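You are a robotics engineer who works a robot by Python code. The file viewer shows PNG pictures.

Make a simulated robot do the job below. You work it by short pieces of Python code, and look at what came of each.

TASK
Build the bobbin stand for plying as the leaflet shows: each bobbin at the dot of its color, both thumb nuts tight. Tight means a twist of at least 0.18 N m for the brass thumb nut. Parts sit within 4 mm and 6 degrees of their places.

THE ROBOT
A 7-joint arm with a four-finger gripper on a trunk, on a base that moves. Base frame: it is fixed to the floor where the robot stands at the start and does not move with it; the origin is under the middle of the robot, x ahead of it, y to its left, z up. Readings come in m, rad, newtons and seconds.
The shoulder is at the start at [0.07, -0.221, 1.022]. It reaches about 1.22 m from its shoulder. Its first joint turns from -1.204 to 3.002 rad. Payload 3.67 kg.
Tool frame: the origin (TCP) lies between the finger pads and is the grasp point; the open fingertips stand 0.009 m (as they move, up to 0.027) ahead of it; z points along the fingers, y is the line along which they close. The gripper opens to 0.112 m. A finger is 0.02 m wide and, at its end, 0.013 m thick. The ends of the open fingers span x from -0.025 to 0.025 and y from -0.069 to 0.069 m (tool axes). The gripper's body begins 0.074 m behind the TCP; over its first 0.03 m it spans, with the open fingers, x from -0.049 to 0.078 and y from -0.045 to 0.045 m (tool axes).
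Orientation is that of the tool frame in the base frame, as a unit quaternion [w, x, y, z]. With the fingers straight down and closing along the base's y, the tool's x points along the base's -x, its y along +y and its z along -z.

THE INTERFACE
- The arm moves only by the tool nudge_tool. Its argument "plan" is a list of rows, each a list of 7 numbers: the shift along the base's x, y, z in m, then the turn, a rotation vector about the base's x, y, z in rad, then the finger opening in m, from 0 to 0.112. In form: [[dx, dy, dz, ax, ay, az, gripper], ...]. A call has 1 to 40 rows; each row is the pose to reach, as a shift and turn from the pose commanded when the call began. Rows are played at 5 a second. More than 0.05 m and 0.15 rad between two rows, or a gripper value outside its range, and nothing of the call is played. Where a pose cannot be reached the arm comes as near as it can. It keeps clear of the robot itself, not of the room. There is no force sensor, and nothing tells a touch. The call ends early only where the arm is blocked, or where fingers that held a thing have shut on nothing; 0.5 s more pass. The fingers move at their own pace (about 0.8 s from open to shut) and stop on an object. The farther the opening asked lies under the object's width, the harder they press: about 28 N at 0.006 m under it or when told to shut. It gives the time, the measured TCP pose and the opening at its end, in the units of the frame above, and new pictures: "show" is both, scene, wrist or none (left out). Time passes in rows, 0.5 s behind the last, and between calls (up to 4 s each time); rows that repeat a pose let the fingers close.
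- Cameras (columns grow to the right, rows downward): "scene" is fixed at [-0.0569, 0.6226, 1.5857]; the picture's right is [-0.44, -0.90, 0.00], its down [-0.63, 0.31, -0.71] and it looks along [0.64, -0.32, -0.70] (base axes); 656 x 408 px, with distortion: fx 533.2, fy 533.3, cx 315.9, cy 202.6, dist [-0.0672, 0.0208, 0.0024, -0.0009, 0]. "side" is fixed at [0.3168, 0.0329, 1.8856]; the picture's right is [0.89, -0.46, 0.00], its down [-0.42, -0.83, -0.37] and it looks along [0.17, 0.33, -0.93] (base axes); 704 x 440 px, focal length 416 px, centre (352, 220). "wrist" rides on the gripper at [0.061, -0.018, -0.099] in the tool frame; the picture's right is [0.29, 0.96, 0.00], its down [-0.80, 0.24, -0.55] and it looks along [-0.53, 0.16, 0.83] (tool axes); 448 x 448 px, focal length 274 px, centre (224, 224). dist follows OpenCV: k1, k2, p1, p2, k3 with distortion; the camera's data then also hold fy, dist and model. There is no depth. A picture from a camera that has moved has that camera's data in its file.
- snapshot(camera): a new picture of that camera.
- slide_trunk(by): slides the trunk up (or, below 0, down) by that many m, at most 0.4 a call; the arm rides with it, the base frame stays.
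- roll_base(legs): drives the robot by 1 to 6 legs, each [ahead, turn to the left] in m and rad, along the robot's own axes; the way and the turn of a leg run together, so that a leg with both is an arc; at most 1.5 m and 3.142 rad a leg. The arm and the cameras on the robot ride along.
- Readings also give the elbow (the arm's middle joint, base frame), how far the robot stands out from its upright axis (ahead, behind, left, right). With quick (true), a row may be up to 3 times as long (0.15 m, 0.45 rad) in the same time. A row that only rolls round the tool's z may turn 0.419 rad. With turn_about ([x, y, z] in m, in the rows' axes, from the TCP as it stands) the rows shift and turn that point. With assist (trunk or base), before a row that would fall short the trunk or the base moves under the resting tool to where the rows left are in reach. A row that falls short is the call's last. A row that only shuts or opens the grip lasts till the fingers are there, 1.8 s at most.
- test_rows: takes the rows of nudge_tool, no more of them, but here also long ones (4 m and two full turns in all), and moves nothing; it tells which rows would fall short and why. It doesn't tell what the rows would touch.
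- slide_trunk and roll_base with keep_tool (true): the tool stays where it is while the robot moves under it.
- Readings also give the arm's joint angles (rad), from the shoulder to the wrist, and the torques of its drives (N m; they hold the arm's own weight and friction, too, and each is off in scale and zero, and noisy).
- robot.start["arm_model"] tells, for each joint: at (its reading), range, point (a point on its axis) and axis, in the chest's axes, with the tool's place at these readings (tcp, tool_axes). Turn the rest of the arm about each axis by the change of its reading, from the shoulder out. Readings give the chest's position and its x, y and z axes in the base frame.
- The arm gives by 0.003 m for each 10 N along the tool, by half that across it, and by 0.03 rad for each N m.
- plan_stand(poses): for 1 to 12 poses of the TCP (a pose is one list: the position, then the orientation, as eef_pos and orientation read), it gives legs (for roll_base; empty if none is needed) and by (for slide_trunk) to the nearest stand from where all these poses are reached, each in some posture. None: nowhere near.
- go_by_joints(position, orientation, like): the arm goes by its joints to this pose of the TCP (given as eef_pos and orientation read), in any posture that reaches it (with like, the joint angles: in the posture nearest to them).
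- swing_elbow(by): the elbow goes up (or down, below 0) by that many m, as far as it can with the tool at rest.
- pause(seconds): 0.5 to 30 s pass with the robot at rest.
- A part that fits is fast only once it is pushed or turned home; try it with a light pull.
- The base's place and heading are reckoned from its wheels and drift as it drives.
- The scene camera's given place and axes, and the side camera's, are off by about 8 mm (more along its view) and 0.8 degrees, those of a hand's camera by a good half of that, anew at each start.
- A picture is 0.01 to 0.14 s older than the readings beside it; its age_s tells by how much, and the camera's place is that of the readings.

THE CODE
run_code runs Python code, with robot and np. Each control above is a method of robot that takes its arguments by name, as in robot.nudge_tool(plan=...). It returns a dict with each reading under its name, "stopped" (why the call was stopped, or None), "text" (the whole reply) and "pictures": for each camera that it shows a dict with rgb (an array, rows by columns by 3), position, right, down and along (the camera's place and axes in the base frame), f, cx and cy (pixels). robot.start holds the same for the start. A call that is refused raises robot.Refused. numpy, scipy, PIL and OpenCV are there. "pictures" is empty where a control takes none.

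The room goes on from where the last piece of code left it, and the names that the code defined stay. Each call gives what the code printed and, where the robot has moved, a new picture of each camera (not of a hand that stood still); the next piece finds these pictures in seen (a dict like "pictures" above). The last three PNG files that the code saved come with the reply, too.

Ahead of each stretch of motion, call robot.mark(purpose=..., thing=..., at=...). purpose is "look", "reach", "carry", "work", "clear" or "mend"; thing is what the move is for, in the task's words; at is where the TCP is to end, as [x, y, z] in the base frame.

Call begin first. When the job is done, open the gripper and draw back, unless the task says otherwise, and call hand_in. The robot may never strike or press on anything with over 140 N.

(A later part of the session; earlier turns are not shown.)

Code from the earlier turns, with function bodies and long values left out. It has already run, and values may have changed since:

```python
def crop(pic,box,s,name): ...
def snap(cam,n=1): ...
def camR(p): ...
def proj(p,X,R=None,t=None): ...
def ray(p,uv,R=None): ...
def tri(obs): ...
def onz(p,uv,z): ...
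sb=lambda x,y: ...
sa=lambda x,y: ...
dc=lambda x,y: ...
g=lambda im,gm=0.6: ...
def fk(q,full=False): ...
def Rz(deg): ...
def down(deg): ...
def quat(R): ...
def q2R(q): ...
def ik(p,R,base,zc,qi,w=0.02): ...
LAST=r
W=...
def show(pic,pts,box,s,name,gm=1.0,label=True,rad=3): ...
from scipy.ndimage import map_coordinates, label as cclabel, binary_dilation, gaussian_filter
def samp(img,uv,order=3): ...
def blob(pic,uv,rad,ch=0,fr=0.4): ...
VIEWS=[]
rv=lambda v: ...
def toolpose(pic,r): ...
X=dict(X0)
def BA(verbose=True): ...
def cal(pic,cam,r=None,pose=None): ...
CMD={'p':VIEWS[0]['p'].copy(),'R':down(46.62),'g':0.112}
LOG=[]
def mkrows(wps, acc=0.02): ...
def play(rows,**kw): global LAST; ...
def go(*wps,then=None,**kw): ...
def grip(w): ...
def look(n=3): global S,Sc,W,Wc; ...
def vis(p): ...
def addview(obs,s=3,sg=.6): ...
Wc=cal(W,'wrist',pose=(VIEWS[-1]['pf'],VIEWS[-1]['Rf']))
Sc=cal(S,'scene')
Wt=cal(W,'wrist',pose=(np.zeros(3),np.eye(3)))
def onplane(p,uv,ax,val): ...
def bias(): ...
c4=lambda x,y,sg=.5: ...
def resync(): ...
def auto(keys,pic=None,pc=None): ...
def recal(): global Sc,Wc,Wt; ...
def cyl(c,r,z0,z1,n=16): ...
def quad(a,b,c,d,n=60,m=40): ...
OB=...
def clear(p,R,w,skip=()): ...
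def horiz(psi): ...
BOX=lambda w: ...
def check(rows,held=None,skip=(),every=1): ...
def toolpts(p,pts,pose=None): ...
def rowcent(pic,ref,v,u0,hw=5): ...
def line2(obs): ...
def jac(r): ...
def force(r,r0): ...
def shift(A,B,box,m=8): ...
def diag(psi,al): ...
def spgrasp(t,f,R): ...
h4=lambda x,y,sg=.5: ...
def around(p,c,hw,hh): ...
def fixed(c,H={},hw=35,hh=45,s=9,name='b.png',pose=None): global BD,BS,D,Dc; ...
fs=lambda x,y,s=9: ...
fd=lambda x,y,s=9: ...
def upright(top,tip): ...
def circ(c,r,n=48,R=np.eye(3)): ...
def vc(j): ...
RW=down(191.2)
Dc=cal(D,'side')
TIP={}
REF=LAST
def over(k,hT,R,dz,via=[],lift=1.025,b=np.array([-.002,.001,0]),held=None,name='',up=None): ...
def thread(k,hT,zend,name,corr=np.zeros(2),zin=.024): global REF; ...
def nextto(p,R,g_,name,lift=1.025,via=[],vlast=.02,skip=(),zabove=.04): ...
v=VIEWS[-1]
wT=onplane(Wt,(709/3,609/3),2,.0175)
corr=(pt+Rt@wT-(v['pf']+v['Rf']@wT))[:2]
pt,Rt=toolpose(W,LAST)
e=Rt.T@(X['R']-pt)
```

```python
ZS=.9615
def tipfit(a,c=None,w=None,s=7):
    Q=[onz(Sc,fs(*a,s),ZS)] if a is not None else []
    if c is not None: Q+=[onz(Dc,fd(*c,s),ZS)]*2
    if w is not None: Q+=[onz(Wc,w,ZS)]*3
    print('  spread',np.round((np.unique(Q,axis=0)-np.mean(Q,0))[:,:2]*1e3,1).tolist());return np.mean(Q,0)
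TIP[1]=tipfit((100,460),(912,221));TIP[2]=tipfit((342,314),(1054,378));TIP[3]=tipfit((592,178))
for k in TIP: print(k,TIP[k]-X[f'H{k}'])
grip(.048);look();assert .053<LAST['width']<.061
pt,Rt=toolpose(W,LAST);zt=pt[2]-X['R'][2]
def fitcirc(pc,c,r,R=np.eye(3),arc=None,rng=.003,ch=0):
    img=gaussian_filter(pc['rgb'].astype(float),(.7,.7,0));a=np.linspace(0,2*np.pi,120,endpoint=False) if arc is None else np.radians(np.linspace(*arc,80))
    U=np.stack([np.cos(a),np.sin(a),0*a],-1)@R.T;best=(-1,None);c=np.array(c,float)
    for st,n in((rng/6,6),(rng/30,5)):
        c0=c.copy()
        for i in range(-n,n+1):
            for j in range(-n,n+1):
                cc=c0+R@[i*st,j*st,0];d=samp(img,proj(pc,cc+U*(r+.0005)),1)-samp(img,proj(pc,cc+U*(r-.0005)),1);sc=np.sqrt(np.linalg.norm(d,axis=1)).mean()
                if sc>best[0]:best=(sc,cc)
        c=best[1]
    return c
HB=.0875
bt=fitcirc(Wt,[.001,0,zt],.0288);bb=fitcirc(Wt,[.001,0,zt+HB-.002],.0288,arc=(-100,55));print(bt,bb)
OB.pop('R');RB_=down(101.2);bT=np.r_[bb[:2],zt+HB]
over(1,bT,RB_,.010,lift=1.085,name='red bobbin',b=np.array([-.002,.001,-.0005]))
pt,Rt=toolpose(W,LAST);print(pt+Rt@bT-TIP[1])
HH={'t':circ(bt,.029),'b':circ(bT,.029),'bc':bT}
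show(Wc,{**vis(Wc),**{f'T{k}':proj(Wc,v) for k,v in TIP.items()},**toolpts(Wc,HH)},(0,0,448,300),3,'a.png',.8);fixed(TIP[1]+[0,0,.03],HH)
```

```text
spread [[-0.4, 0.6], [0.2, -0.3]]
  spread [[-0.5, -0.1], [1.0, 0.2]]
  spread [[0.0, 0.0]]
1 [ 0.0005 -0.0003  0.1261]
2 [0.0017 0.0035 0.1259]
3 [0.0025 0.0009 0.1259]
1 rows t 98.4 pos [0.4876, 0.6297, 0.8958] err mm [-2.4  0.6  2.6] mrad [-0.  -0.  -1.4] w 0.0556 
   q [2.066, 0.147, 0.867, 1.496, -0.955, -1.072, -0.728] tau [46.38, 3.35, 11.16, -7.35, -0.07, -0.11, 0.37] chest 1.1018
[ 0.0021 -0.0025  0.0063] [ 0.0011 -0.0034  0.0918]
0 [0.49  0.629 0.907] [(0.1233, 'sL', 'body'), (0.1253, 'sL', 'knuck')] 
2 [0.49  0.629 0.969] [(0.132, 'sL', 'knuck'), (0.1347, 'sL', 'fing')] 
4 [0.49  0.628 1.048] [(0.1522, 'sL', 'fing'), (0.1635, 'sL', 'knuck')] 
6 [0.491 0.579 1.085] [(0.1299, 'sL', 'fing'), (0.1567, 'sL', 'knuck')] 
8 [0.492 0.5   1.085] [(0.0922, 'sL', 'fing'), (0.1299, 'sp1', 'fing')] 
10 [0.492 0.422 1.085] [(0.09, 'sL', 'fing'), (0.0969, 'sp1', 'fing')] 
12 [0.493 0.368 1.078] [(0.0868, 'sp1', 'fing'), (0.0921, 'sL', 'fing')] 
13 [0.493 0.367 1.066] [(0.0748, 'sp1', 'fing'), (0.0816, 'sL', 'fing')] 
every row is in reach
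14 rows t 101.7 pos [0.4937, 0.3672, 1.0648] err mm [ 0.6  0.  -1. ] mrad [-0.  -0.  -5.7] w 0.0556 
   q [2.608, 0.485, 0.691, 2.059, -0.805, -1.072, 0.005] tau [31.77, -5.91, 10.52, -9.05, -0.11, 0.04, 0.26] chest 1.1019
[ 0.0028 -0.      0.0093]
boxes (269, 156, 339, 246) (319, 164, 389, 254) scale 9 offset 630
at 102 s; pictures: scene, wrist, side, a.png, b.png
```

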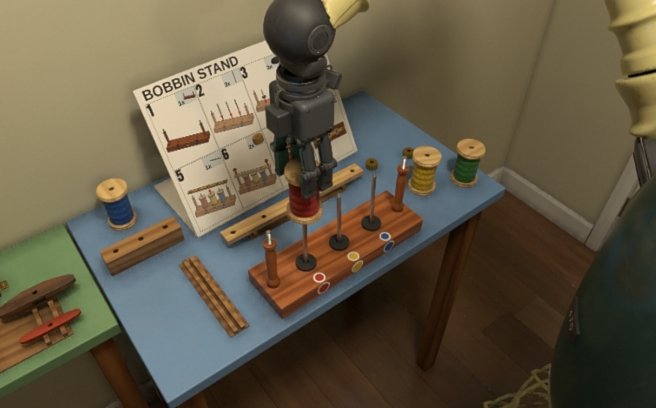

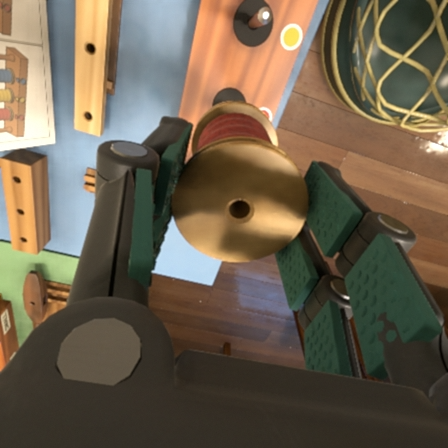

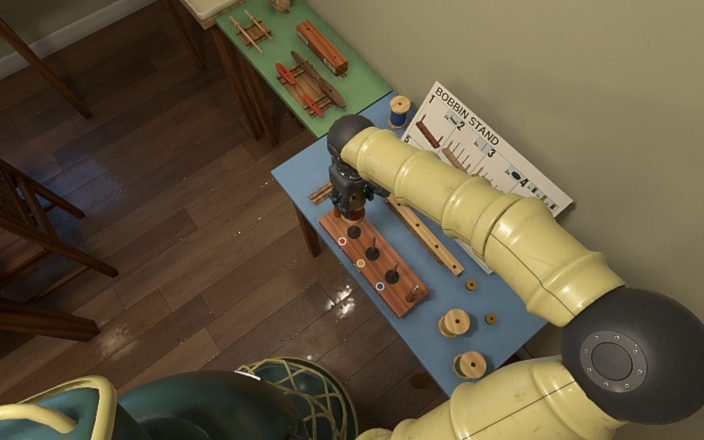

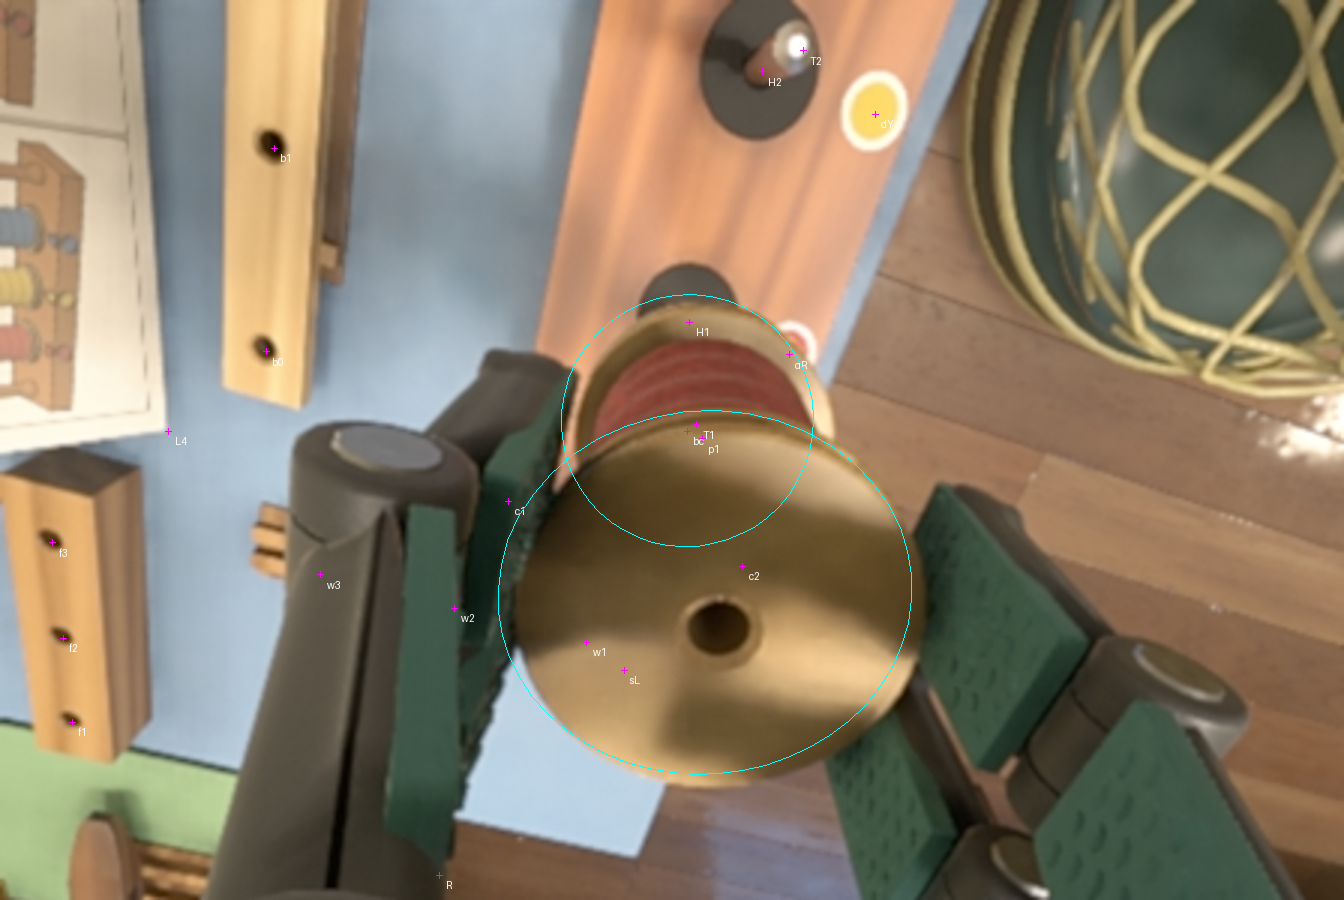

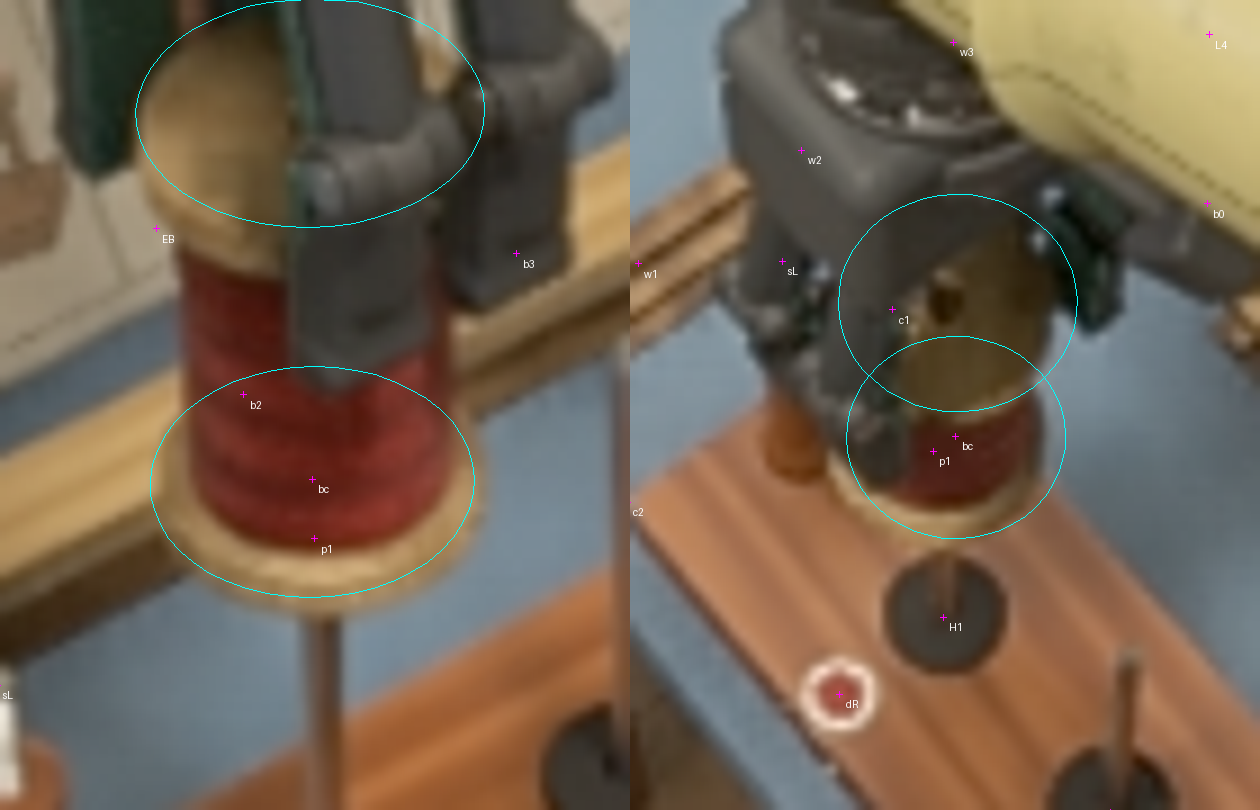

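```python
def look(n=3):
    global W,S,Wc,Sc,Wt
    W=snap('wrist',n);S=snap('scene',n);Wc=cal(W,'wrist',LAST);Sc=cal(S,'scene');Wt=cal(W,'wrist',pose=(np.zeros(3),np.eye(3)));LOG[-1].update(W=W,S=S)
addview(auto(['b0','b1','dY','f1','f2','f3']),s=1);BA(False);recal();v=VIEWS[-1];POSE=(v['pf'],v['Rf'])
bt=fitcirc(Wt,[.001,0,zt],.0288);bb=fitcirc(Wt,[.001,0,zt+HB-.002],.029,arc=(-100,55));print(bt,bb)
bT=np.r_[bb[:2],zt+HB];print(POSE[0]+POSE[1]@bT-TIP[1],POSE[0]+POSE[1]@bt-TIP[1])
t2=onz(Wc,(797/3,46/3),ZS);print(t2-TIP[2]);TIP[2]=(t2*2+TIP[2])/3
HH={'t':circ(bt,.029),'b':circ(bb,.029),'bc':bT,'tc':bt}
show(Wc,{**vis(Wc),**toolpts(Wc,HH,POSE)},(140,70,340,280),4,'a.png',.8);fixed(TIP[1]+[0,0,.03],HH,pose=POSE)
```

```text
b0 [-0.6 -1. ]; b1 [-0.8 -0.8]; dY [-0.4 -1. ]; f1 [-0.7 -0.8]; f2 [-0.6 -0.9]; f3 [-0.7 -1. ]; 
[0.0002 0.0005 0.0063] [0.0008 0.0006 0.0918]
[-0.0017 -0.0003  0.0095] [-0.0016  0.0001  0.097 ]
[0.001  0.0003 0.    ]
boxes (269, 156, 339, 246) (319, 164, 389, 254) scale 9 offset 630
at 102 s; pictures: a.png, b.png
```

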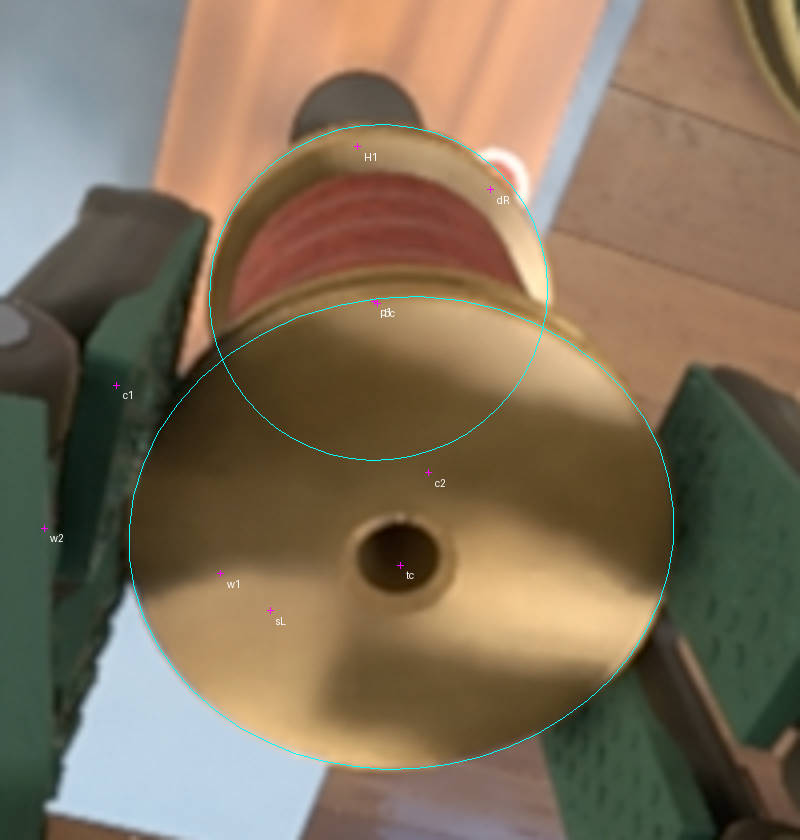

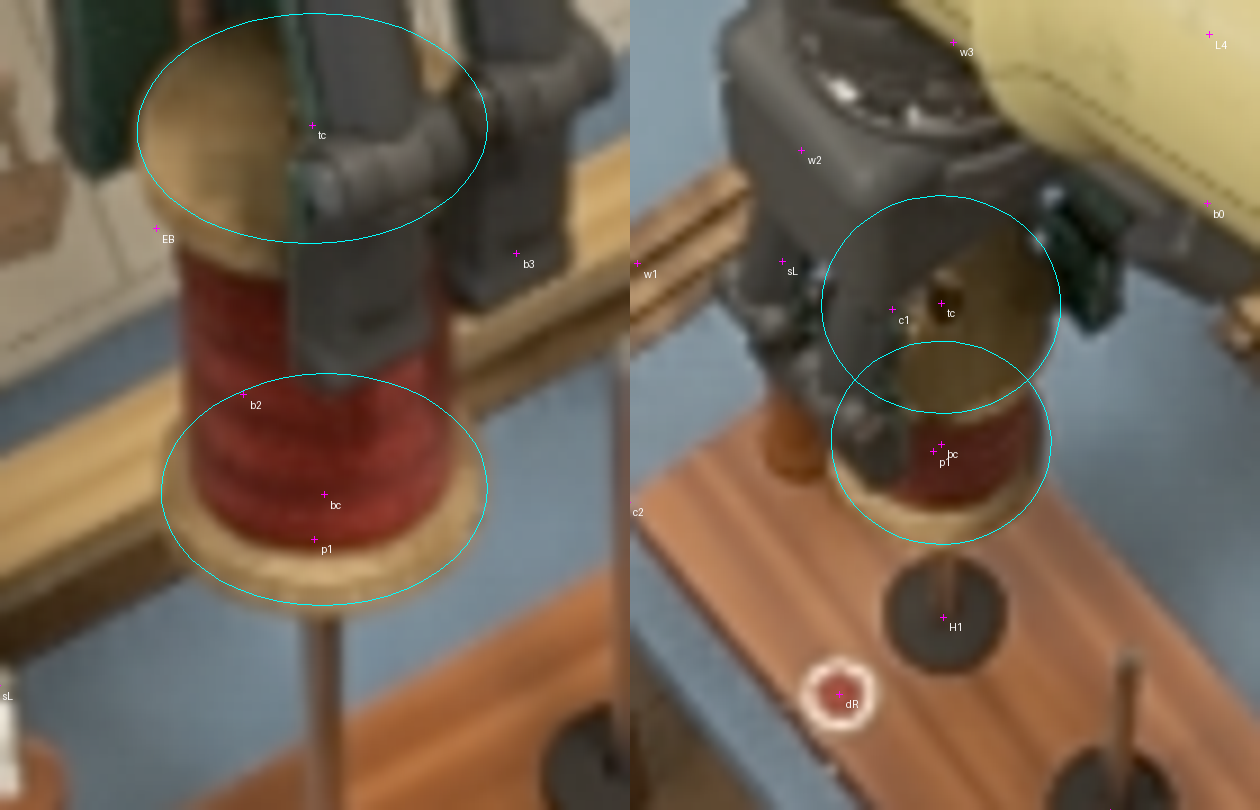

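```python
def threadB(k,bT,zend,name,pose):
    global REF
    pt,Rt=pose;bw=pt+Rt@bT;e=np.r_[(TIP[k]-bw)[:2],0];p1=CMD['p']+e
    p2=p1+np.r_[(X[f'H{k}']-TIP[k])[:2],zend-bw[2]];print('corr',e);assert np.linalg.norm(e)<.006
    REF=LAST;robot.mark(purpose="carry",thing=name,at=list(map(float,p2)))
    go(dict(p=p1-[0,0,.003],v=.008),dict(p=p1-[0,0,.02],v=.006));F=force(LAST,REF);assert F[2]<5
    pm=p2.copy();pm[2]=p1[2]-.055
    go(dict(p=pm,v=.015),dict(p=p2+[0,0,.012],v=.02),dict(p=p2,v=.008));force(LAST,REF);look()
threadB(1,bT,.8395+.001,'red bobbin onto its spindle',POSE)
```

```text
corr [0.0017 0.0003 0.    ]
4 rows t 102.9 pos [0.4934, 0.3683, 1.0464] err mm [-1.4  0.8  0.6] mrad [-0.  -0.  -5.7] w 0.0556 
   q [2.587, 0.48, 0.682, 2.072, -0.829, -1.042, 0.019] tau [31.09, -7.87, 9.37, -8.27, -0.01, -0.04, 0.46] chest 1.102
   F on tool [0.3 0.4 2.6] dtau [-0.68 -1.96 -1.15  0.78  0.1  -0.08  0.2 ]
8 rows t 105.1 pos [0.4946, 0.3682, 0.9366] err mm [0.2 0.5 1.3] mrad [-2.8 -0.3 -5.7] w 0.0556 
   q [2.464, 0.421, 0.6, 2.124, -0.967, -0.848, 0.108] tau [33.55, -3.83, 8.83, -6.02, 0.11, -0.2, 0.29] chest 1.1024
   F on tool [1.  2.3 1.1] dtau [ 1.78  2.08 -1.69  3.03  0.22 -0.24  0.03]
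at 105 s; pictures: scene, wrist, side
```

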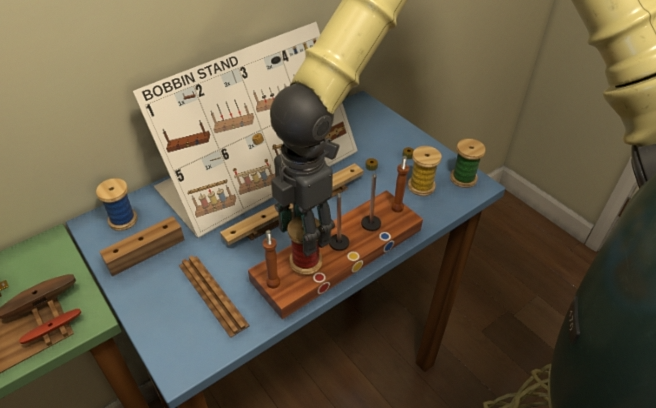

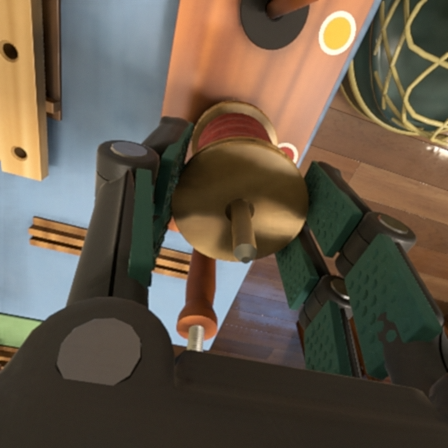

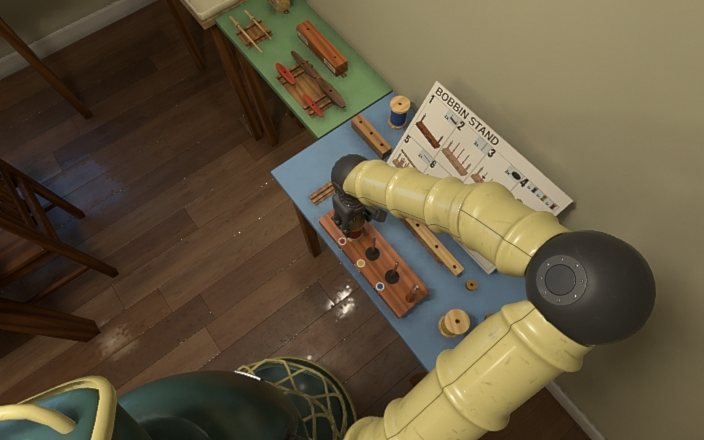

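```python
robot.mark(purpose="clear",thing="red bobbin",at=list(map(float,CMD['p'])))
WA=W;go(dict(p=CMD['p']-[0,0,.001]),then=.076);look();pt,Rt=toolpose(W,LAST)
print(shift(WA,W,(190,235,228,268)),shift(WA,W,(315,8,360,60)))
OB['R']=cyl(X['H1'],.029,.84,.929)
U_=np.array([np.cos(np.radians(11)),np.sin(np.radians(11)),0]);V_=np.array([-U_[1],U_[0],0])
A=vc(2)
for nm,uv in [('far-left corner',(385,607)),('far edge',(0,165)),('left edge',(1344,108))]:
    q=onz(A,np.array(uv)/3,.802);print(nm,q,q@U_,q@V_)
A=vc(1)
for nm,uv,z in [('T2',(651,862),.802),('wall foot',(300,408),0),('wall foot',(600,438),0),('wall foot',(740,452),0),('board top',(300,440),.09),('board top',(740,480),.09)]:
    q=onz(A,np.array(uv)/2.5,z);print(nm,q,q@U_,q@V_)
print('blue',X['B']@U_,X['B']@V_,'L1',X['L1']@U_,X['L1']@V_)
for k in('L1','L2','L3','L4'):print(X[k])
OB['wall']=quad(*[U_*.955+V_*a+[0,0,z] for a,z in((.2,.8),(.7,.8),(.7,1.4),(.2,1.4))],50,60)
for psi,al in[(11,12),(30,12),(45,12),(45,0),(60,0),(70,0),(60,12),(45,18)]:
    R=diag(psi,al);print(psi,al,clear(X['B']-[0,0,.004]-R@[0,0,.009],R,.074,['B']))
```

```text
2 rows t 105.8 pos [0.4935, 0.3688, 0.9363] err mm [-0.9  1.1  2. ] mrad [-2.8 -0.3 -5.7] w 0.0756 
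   q [2.463, 0.421, 0.599, 2.124, -0.969, -0.845, 0.108] tau [33.31, -4.21, 9.37, -6.8, 0.03, 0.04, 0.41] chest 1.1024
(array([-0.1667,  2.1667]), 0.992) (array([1.    , 0.1667]), 0.993)
far-left corner [0.8348 0.7468 0.802 ] 0.9620043463331683 0.5738128470126811
far edge [0.8715 0.5686 0.802 ] 0.9640012119749087 0.3918465403126912
left edge [0.4735 0.6828 0.802 ] 0.5951245920965741 0.5798981142317234
T2 [ 0.9748 -0.0377  0.802 ] 0.9497066087816365 -0.22299903253660813
wall foot [ 1.0623 -0.5489  0.    ] 0.9380309427967655 -0.7415426687718978
wall foot [ 0.9724 -0.0406  0.    ] 0.9467554675131293 -0.22534120825340376
wall foot [0.9288 0.2056 0.    ] 0.9509795993797197 0.024586794686037042
board top [ 1.0738 -0.52    0.09  ] 0.9549030973230889 -0.7153194267434262
board top [0.9429 0.1907 0.09  ] 0.9619282962560116 0.0073175014681929025
blue 0.8959569103694005 0.4774879915503979 L1 0.906502679224097 0.3830473350563079
[0.8168 0.549  1.0659]
[0.907  0.1392 1.0659]
[0.7611 0.1069 0.8048]
[0.6706 0.5169 0.8048]
11 12 [(0.0173, 'wall', 'box'), (0.0286, 'wall', 'body'), (0.0309, 'wall', 'fing'), (0.0348, 'wall', 'knuck')]
30 12 [(0.0103, 'wall', 'box'), (0.0153, 'wall', 'body'), (0.0163, 'wall', 'fing'), (0.0178, 'wall', 'knuck')]
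45 12 [(0.0049, 'leaf', 'cam'), (0.0071, 'wall', 'knuck'), (0.0079, 'wall', 'box'), (0.0082, 'wall', 'body')]
45 0 [(0.0, 'wall', 'body'), (0.0, 'wall', 'box'), (0.0, 'wall', 'wrist'), (0.0013, 'wall', 'knuck')]
60 0 [(0.0, 'wall', 'body'), (0.0, 'wall', 'box'), (0.0, 'wall', 'knuck'), (0.0, 'wall', 'wrist')]
70 0 [(0.0, 'leaf', 'cam'), (0.0, 'wall', 'body'), (0.0, 'wall', 'knuck'), (0.0, 'wall', 'wrist')]
60 12 [(0.0, 'leaf', 'cam'), (0.0002, 'wall', 'knuck'), (0.0026, 'wall', 'fing'), (0.0056, 'wall', 'body')]
45 18 [(0.0027, 'leaf', 'cam'), (0.0085, 'wall', 'fing'), (0.0107, 'wall', 'knuck'), (0.0131, 'leaf', 'body')]
at 106 s; pictures: scene, wrist, side
```

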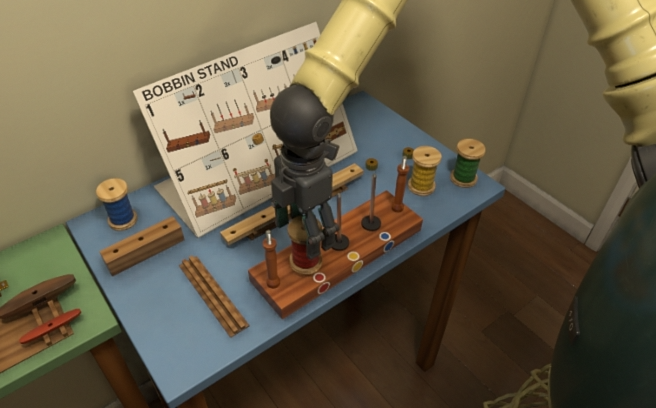

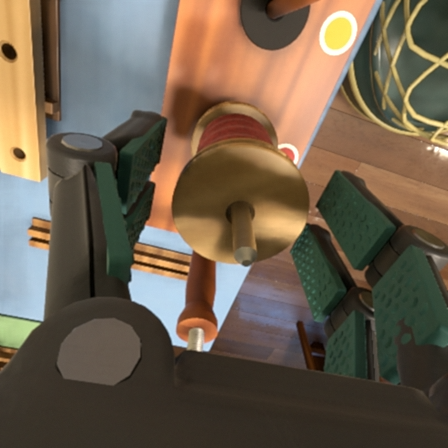

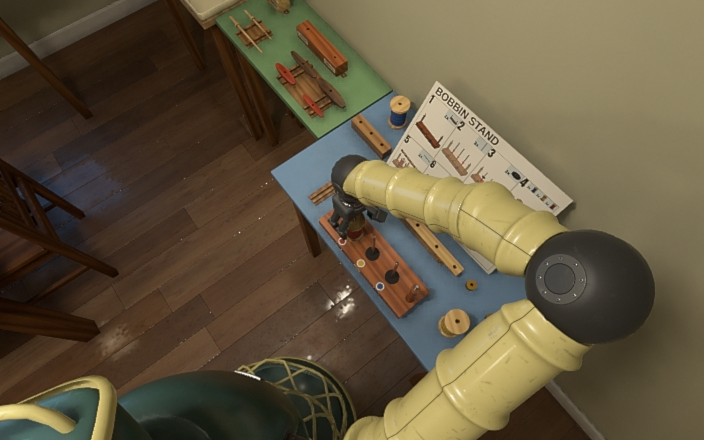

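```python
RBl=diag(15,12);pb=X['B']-[0,0,.004]-RBl@[0,0,.008]
nextto(pb-[-.001,.001,0],RBl,.076,'blue bobbin',skip=['sp1','R','B'],zabove=.04)
print(LAST['elbow'])
pt,Rt=toolpose(W,LAST);e=Rt.T@(X['B']-[0,0,.004]-pt);print(e)
show(Wc,{**vis(Wc),'c':proj(Wc,circ(X['B'],.029))},(60,60,390,360),3,'a.png',1);fixed(X['H2']+[0,0,.09],hw=50,hh=60,s=7)
```

```text
[((0.0118, 'leaf', 'fing'), 11), ((0.0145, 'wall', 'box'), 14), ((0.0145, 'wall', 'box'), 15), ((0.0146, 'wall', 'box'), 17)]
19 rows t 110.0 pos [0.7864, 0.6381, 0.8922] err mm [-1.4 -0.1 -0.8] mrad [-1.6  5.3 -3.9] w 0.0756 
   q [2.049, 0.052, 0.365, 1.049, -0.593, -0.946, 0.988] tau [55.11, 1.89, 3.44, -13.56, -0.23, 0.22, 0.29] chest 1.1026
[0.5458, 0.237, 1.3106]
[-0.0011  0.0009  0.0072]
boxes (290, 149, 390, 269) (324, 183, 424, 303) scale 7 offset 700
at 110 s; pictures: scene, wrist, side, a.png, b.png
```

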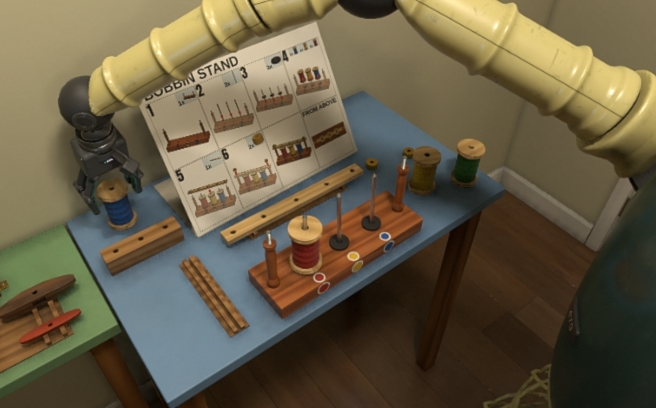

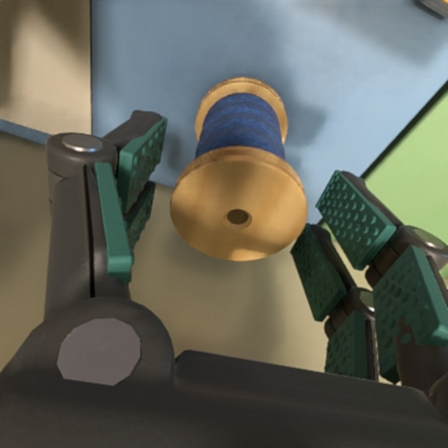

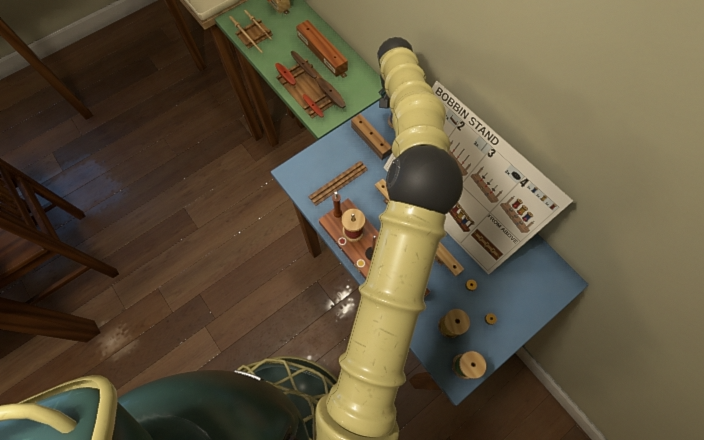

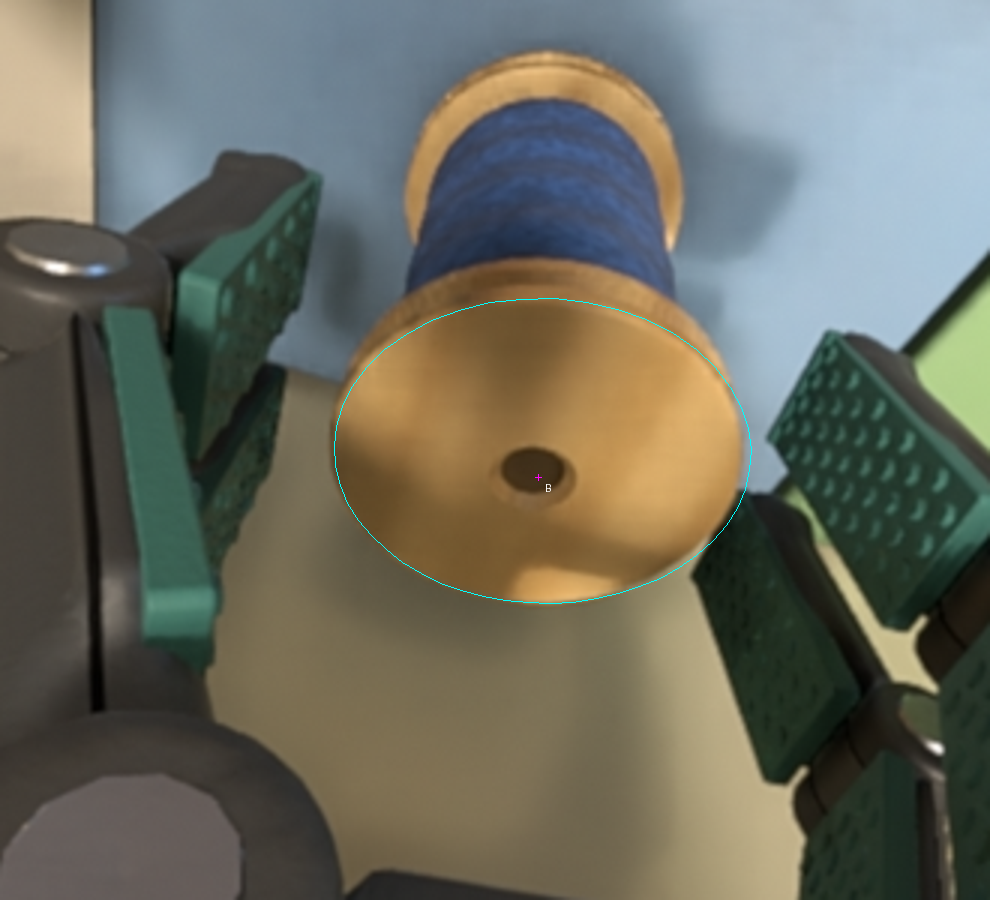

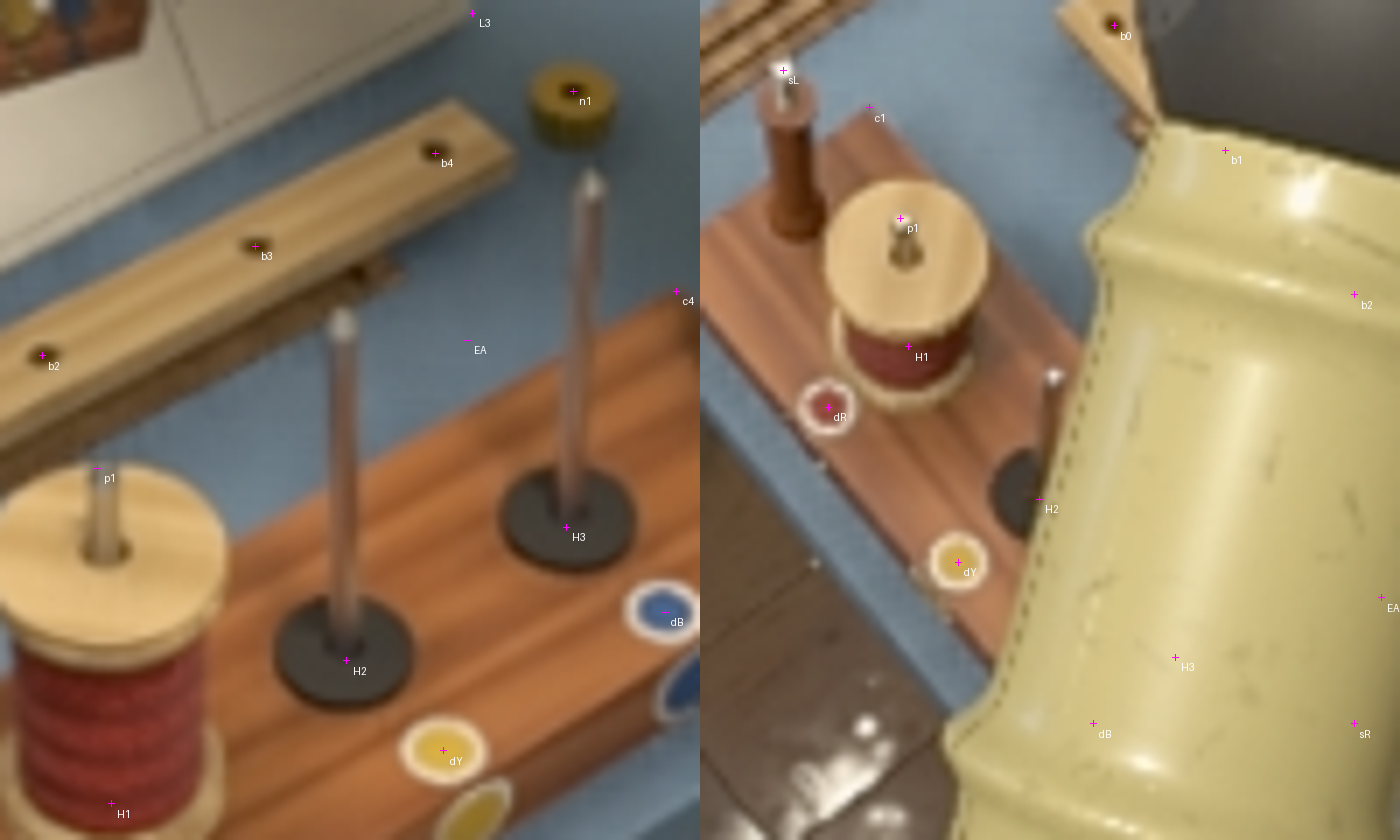

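```python
grip(.048);look();assert .053<LAST['width']<.061
pt,Rt=toolpose(W,LAST);HB=.0885
def inhand(bt0,al):
    Rb=rv([0,np.radians(al),0]);d=Rb[:,2]
    bt=fitcirc(Wt,bt0,.0288,Rb);bb=fitcirc(Wt,bt+d*(HB-.002),.029,Rb,arc=(-100,55),rng=.005);d=(bb-bt)/np.linalg.norm(bb-bt)
    print('top',bt,'bottom',bb,'tilt',np.degrees(d[:2]/d[2]));return bt,bb,bt+d*HB
bt,bb,bT=inhand(Rt.T@(X['B']-pt),12)
OB.pop('B');al=np.degrees(np.arctan2((bT-bt)[0],(bT-bt)[2]));Rh=diag(101.2,al)
ph=TIP[3]+[0,0,.011]-Rh@bT-[-.0015,.001,-.0005];p0=CMD['p'].copy()
wps=[dict(p=p0+[0,0,.015],v=.02),dict(p=p0+[0,0,.10]-U_*.005,v=.035,r=.04),dict(p=[.63,.59,1.075],R=diag(40,al),v=.04,r=.07),dict(p=np.r_[ph[:2],1.085],R=Rh,v=.04,r=.02),dict(p=ph,v=.02)]
rows=mkrows(wps);check(rows,(bt,bT),every=2);t=robot.test_rows(plan=rows)['text'];print(t);assert t.startswith('every row is in reach')
robot.mark(purpose="carry",thing="blue bobbin",at=list(map(float,ph)))
play(rows);look();bt,bb,bT=inhand(bt,al)
pt,Rt=toolpose(W,LAST);print(pt+Rt@bT-TIP[3],pt+Rt@bt-TIP[3])
Rb=rv([0,np.radians(al),0]);HH={'t':circ(bt,.029,R=Rb),'b':circ(bb,.029,R=Rb),'bc':bT}
show(Wc,{**vis(Wc),**{f'T{k}':proj(Wc,v) for k,v in TIP.items()},**toolpts(Wc,HH)},(0,0,448,380),3,'a.png',.8);fixed(TIP[3]+[0,0,.03],HH)
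```

```text
1 rows t 110.5 pos [0.787, 0.6383, 0.893] err mm [-0.8  0.1  0. ] mrad [-1.3  3.1 -3.7] w 0.0556 
   q [2.051, 0.052, 0.365, 1.047, -0.593, -0.948, 0.986] tau [53.33, 2.32, 4.18, -12.08, -0.09, 0.13, 0.27] chest 1.1027
top [-0.0019  0.0004  0.0046] bottom [ 0.0161 -0.0003  0.0892] tilt [12.1786 -0.4515]
0 [0.788 0.638 0.907] [(0.0145, 'wall', 'box'), (0.0246, 'wall', 'body')] (0.057, 'wall')
2 [0.782 0.637 0.971] [(0.0202, 'wall', 'box'), (0.0299, 'wall', 'body')] (0.063, 'wall')
4 [0.731 0.621 1.021] [(0.0522, 'leaf', 'knuck'), (0.0546, 'leaf', 'fing')] (0.09, 'leaf')
6 [0.664 0.597 1.057] [(0.0896, 'leaf', 'fing'), (0.1027, 'leaf', 'knuck')] (0.106, 'leaf')
8 [0.617 0.539 1.076] [(0.1274, 'leaf', 'fing'), (0.1459, 'leaf', 'knuck')] (0.133, 'leaf')
10 [0.596 0.462 1.078] [(0.1067, 'sL', 'fing'), (0.1315, 'sL', 'knuck')] (0.114, 'sL')
12 [0.575 0.385 1.08 ] [(0.092, 'sp1', 'fing'), (0.1067, 'sL', 'fing')] (0.081, 'R')
14 [0.554 0.308 1.082] [(0.0869, 'sp2', 'fing'), (0.1023, 'sp1', 'fing')] (0.052, 'sp2')
16 [0.534 0.232 1.084] [(0.0889, 'sp3', 'fing'), (0.1032, 'sp2', 'fing')] (0.033, 'sp3')
18 [0.529 0.212 1.066] [(0.0722, 'sp3', 'fing'), (0.0789, 'sR', 'fing')] (0.009, 'sp3')
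every row is in reach
19 rows t 114.9 pos [0.5276, 0.213, 1.0639] err mm [-1.2  0.9 -1.7] mrad [-0.3  1.3 -4.5] w 0.0556 
   q [2.847, 0.951, 0.539, 2.337, -1.019, -1.079, -0.003] tau [20.51, -21.14, 11.85, -8.15, -0.07, 0.43, 0.29] chest 1.1016
top [-0.0025  0.0004  0.0047] bottom [ 0.0163 -0.0003  0.0891] tilt [12.7567 -0.4524]
[0.0006 0.0004 0.011 ] [-0.0002  0.001   0.0995]
boxes (340, 116, 410, 206) (363, 213, 433, 303) scale 9 offset 630
at 115 s; pictures: scene, wrist, side, a.png, b.png
```

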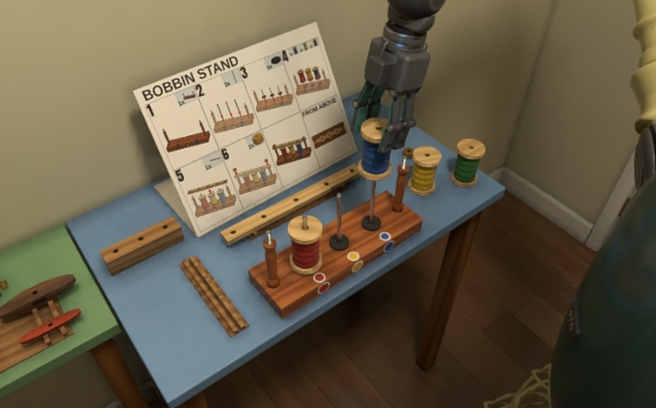

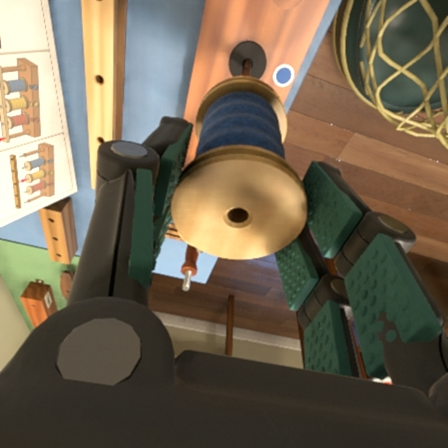

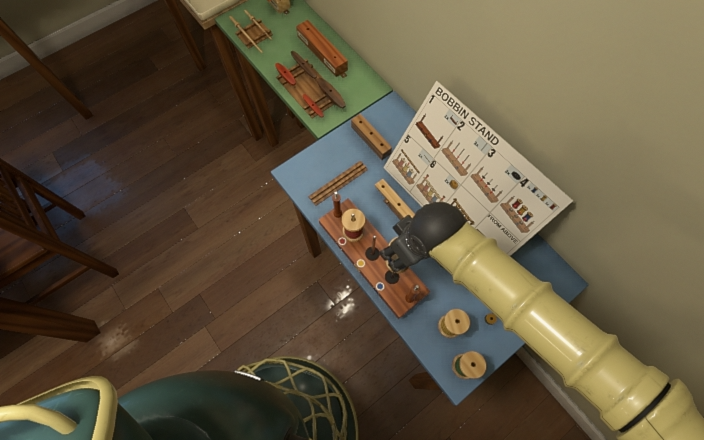

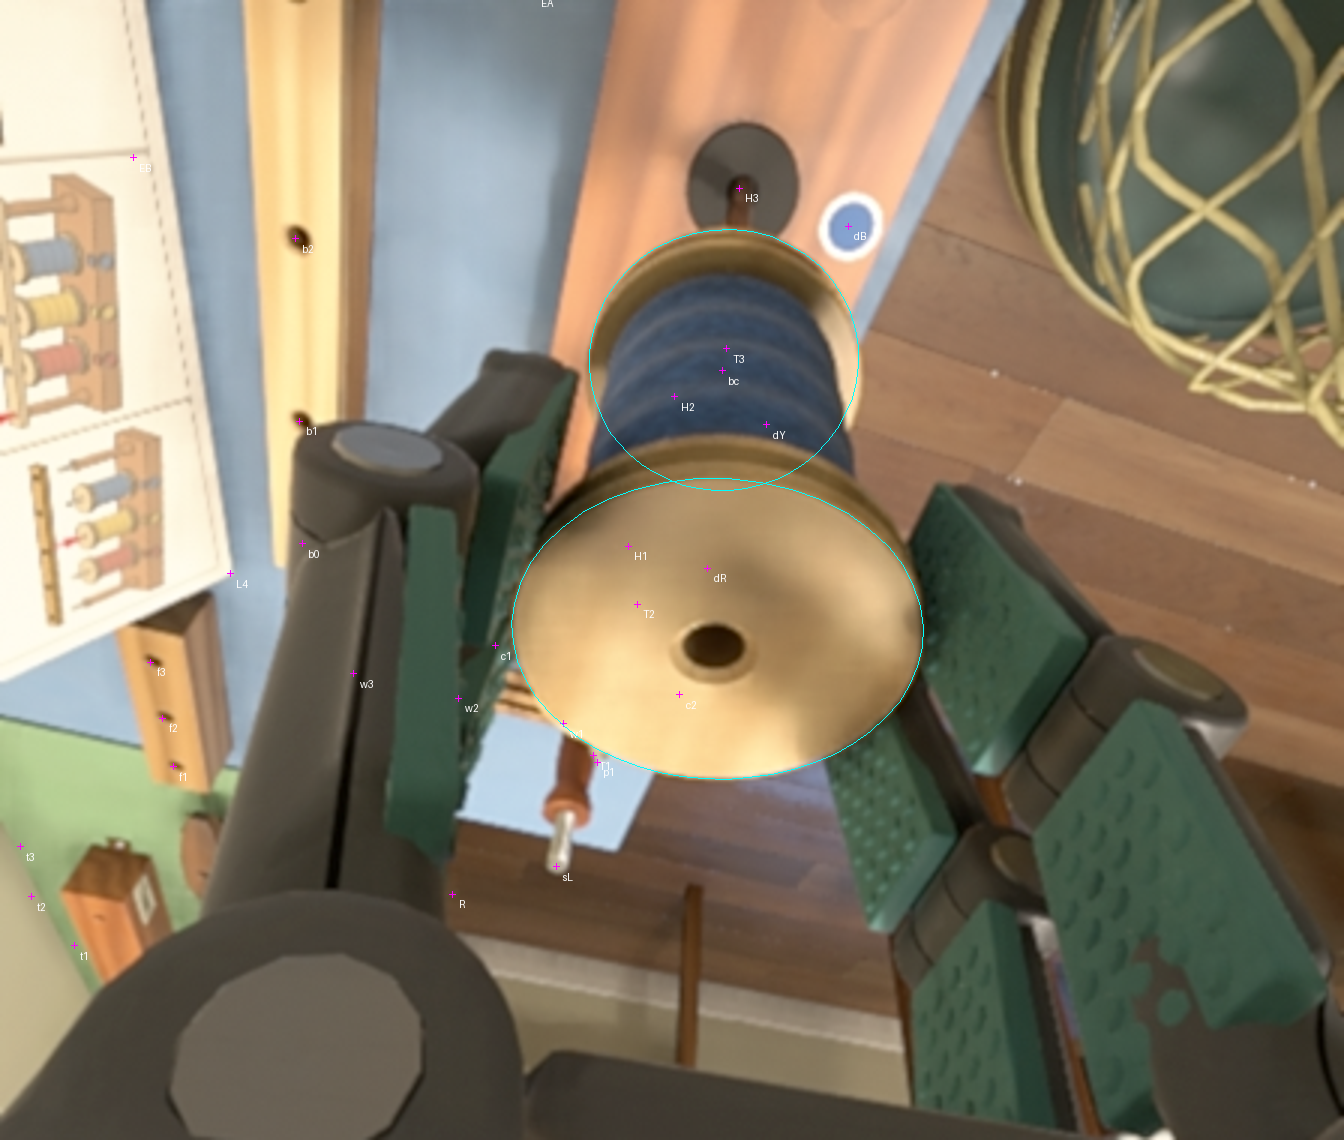

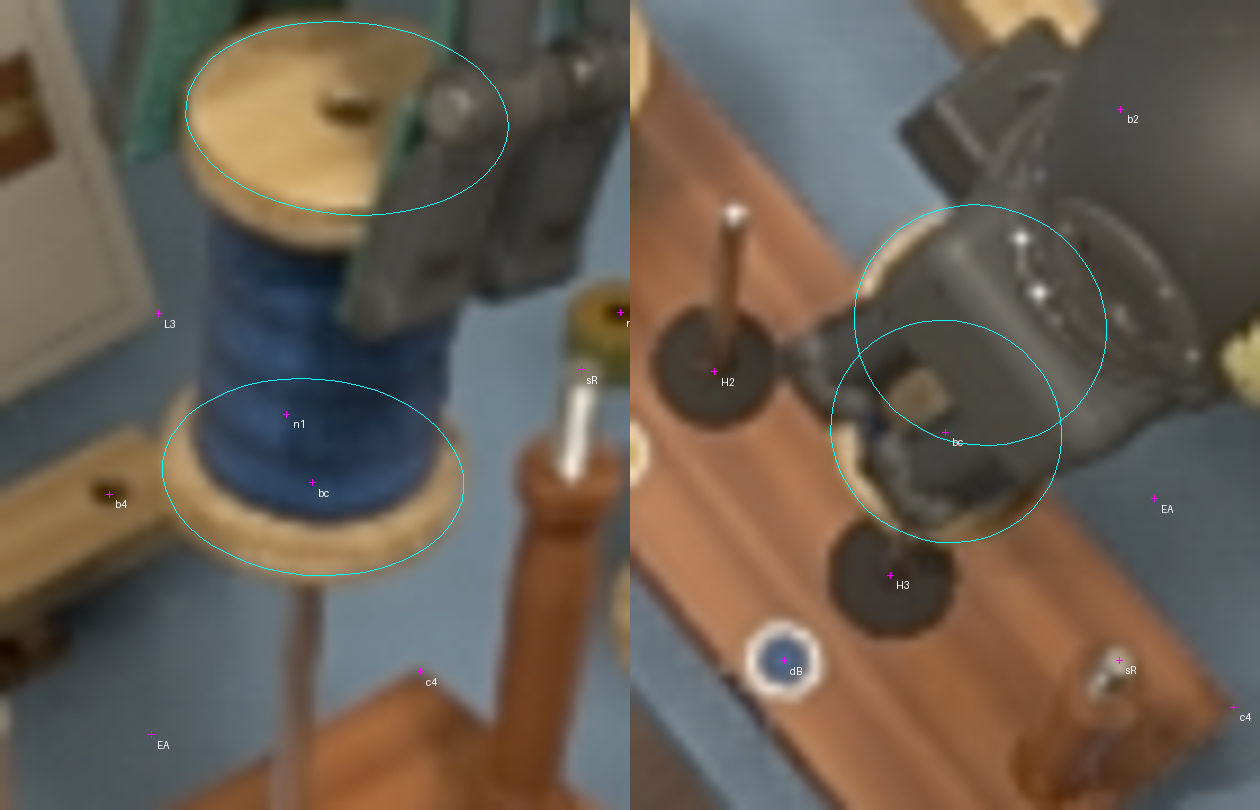

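```python
o=auto(['b2','dB']);o['sL']=(558/3,865/3,.6);addview(o,s=1);BA(False);recal();v=VIEWS[-1];POSE=(v['pf'],v['Rf'])
print(clear(np.r_[X['H3'][:2],.84]-CMD['R']@bT,CMD['R'],.076,['sp3']))
threadB(3,bT,.8395,'blue bobbin onto its spindle',POSE)
```

```text
b2 [ 1.3 -0.1]; dB [0.9 0.2]; 
[(0.0211, 'sR', 'knuck'), (0.0261, 'sR', 'fing'), (0.0279, 'sR', 'body'), (0.0285, 'sR', 'cam')]
corr [-0.0011 -0.0005  0.    ]
4 rows t 116.3 pos [0.5251, 0.2128, 1.0439] err mm [-2.6  1.2 -1.7] mrad [ 1.2 -0.  -4.7] w 0.0556 
   q [2.737, 1.021, 0.639, 2.356, -1.11, -1.124, 0.066] tau [22.15, -21.49, 11.65, -6.14, -0.05, 0.34, 0.37] chest 1.1016
   F on tool [0.8 0.6 0.5] dtau [ 1.64 -0.35 -0.2   2.01  0.02 -0.09  0.08]
8 rows t 118.2 pos [0.5227, 0.2112, 0.9346] err mm [-2.6  0.5  2.3] mrad [ 5.8 -3.8 -5.1] w 0.0556 
   q [2.583, 1.004, 0.536, 2.426, -1.363, -0.948, 0.176] tau [19.14, -20.07, 8.12, -0.63, 0.58, 0.06, 0.27] chest 1.1021
   F on tool [5.1 2.2 8.3] dtau [-1.37  1.07 -3.73  7.52  0.65 -0.37 -0.02]
at 118 s; pictures: scene, wrist, side
```

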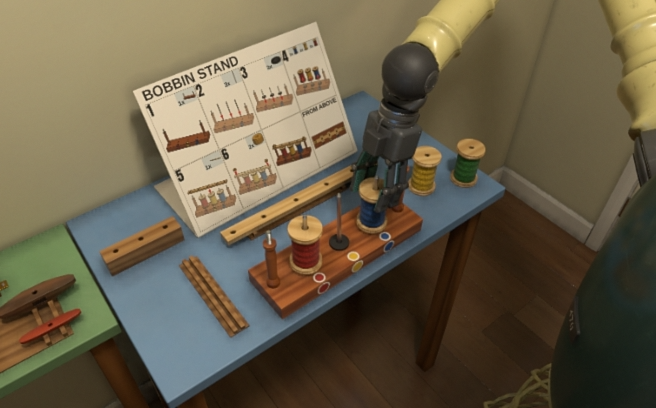

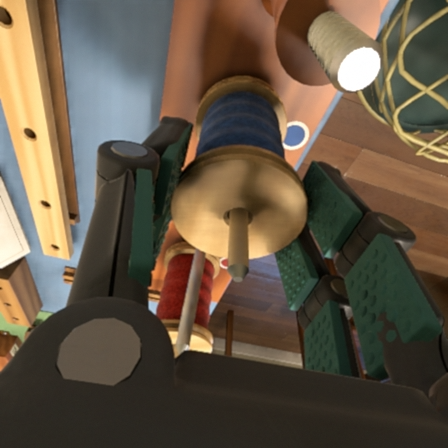

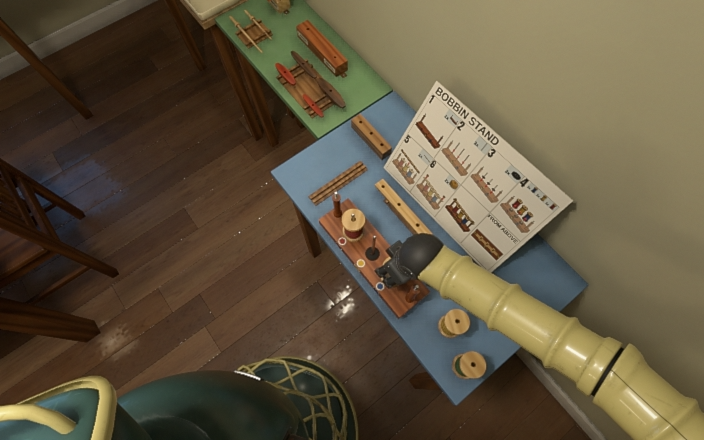

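```python
robot.mark(purpose="clear",thing="blue bobbin",at=list(map(float,CMD['p'])))
go(dict(p=CMD['p']+[.0015,0,.0015]),then=.076)
OB['B']=cyl(X['H3'],.029,.84,.929)
nextto(X['Y']+[0,0,.004]-[-.0015,.001,0],RB_,.078,'yellow bobbin',skip=['sp3','B','Y'],zabove=.035)
pt,Rt=toolpose(W,LAST);e=Rt.T@(X['Y']-pt);print(e);bt,bb,bT=inhand(e,0)
show(Wc,{**vis(Wc),'c':proj(Wt,circ(bt,.029)),'c2':proj(Wt,circ(bb,.029))},(0,0,448,448),2.5,'a.png',1);fixed(X['H2']+[0,0,.09],hw=50,hh=60,s=7)
```

```text
2 rows t 119.3 pos [0.5246, 0.2118, 0.9338] err mm [-2.2  1.1 -0. ] mrad [-1.6 -0.3 -4.6] w 0.0758 
   q [2.581, 1.004, 0.534, 2.419, -1.353, -0.951, 0.166] tau [23.94, -19.46, 11.65, -3.89, -0.01, 0.28, 0.22] chest 1.1018
[((0.0234, 'sR', 'knuck'), 0), ((0.0263, 'sR', 'fing'), 3), ((0.0313, 'sR', 'fing'), 4), ((0.0335, 'sR', 'fing'), 1)]
12 rows t 122.1 pos [0.5972, 0.0413, 0.8917] err mm [-1.5  0.3 -1.4] mrad [ 4.4 -1.   4.3] w 0.0784 
   q [2.588, 1.606, 0.6, 2.442, -1.555, -1.621, -0.103] tau [14.08, -27.89, 13.41, 1.77, -0.08, -0.15, 0.4] chest 1.1016
[ 0.0003 -0.0003  0.0029]
top [ 0.     -0.0001  0.0029] bottom [0.0005 0.0001 0.0894] tilt [0.3312 0.1104]
boxes (290, 149, 390, 269) (324, 183, 424, 303) scale 7 offset 700
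at 122 s; pictures: scene, wrist, side, a.png, b.png
```

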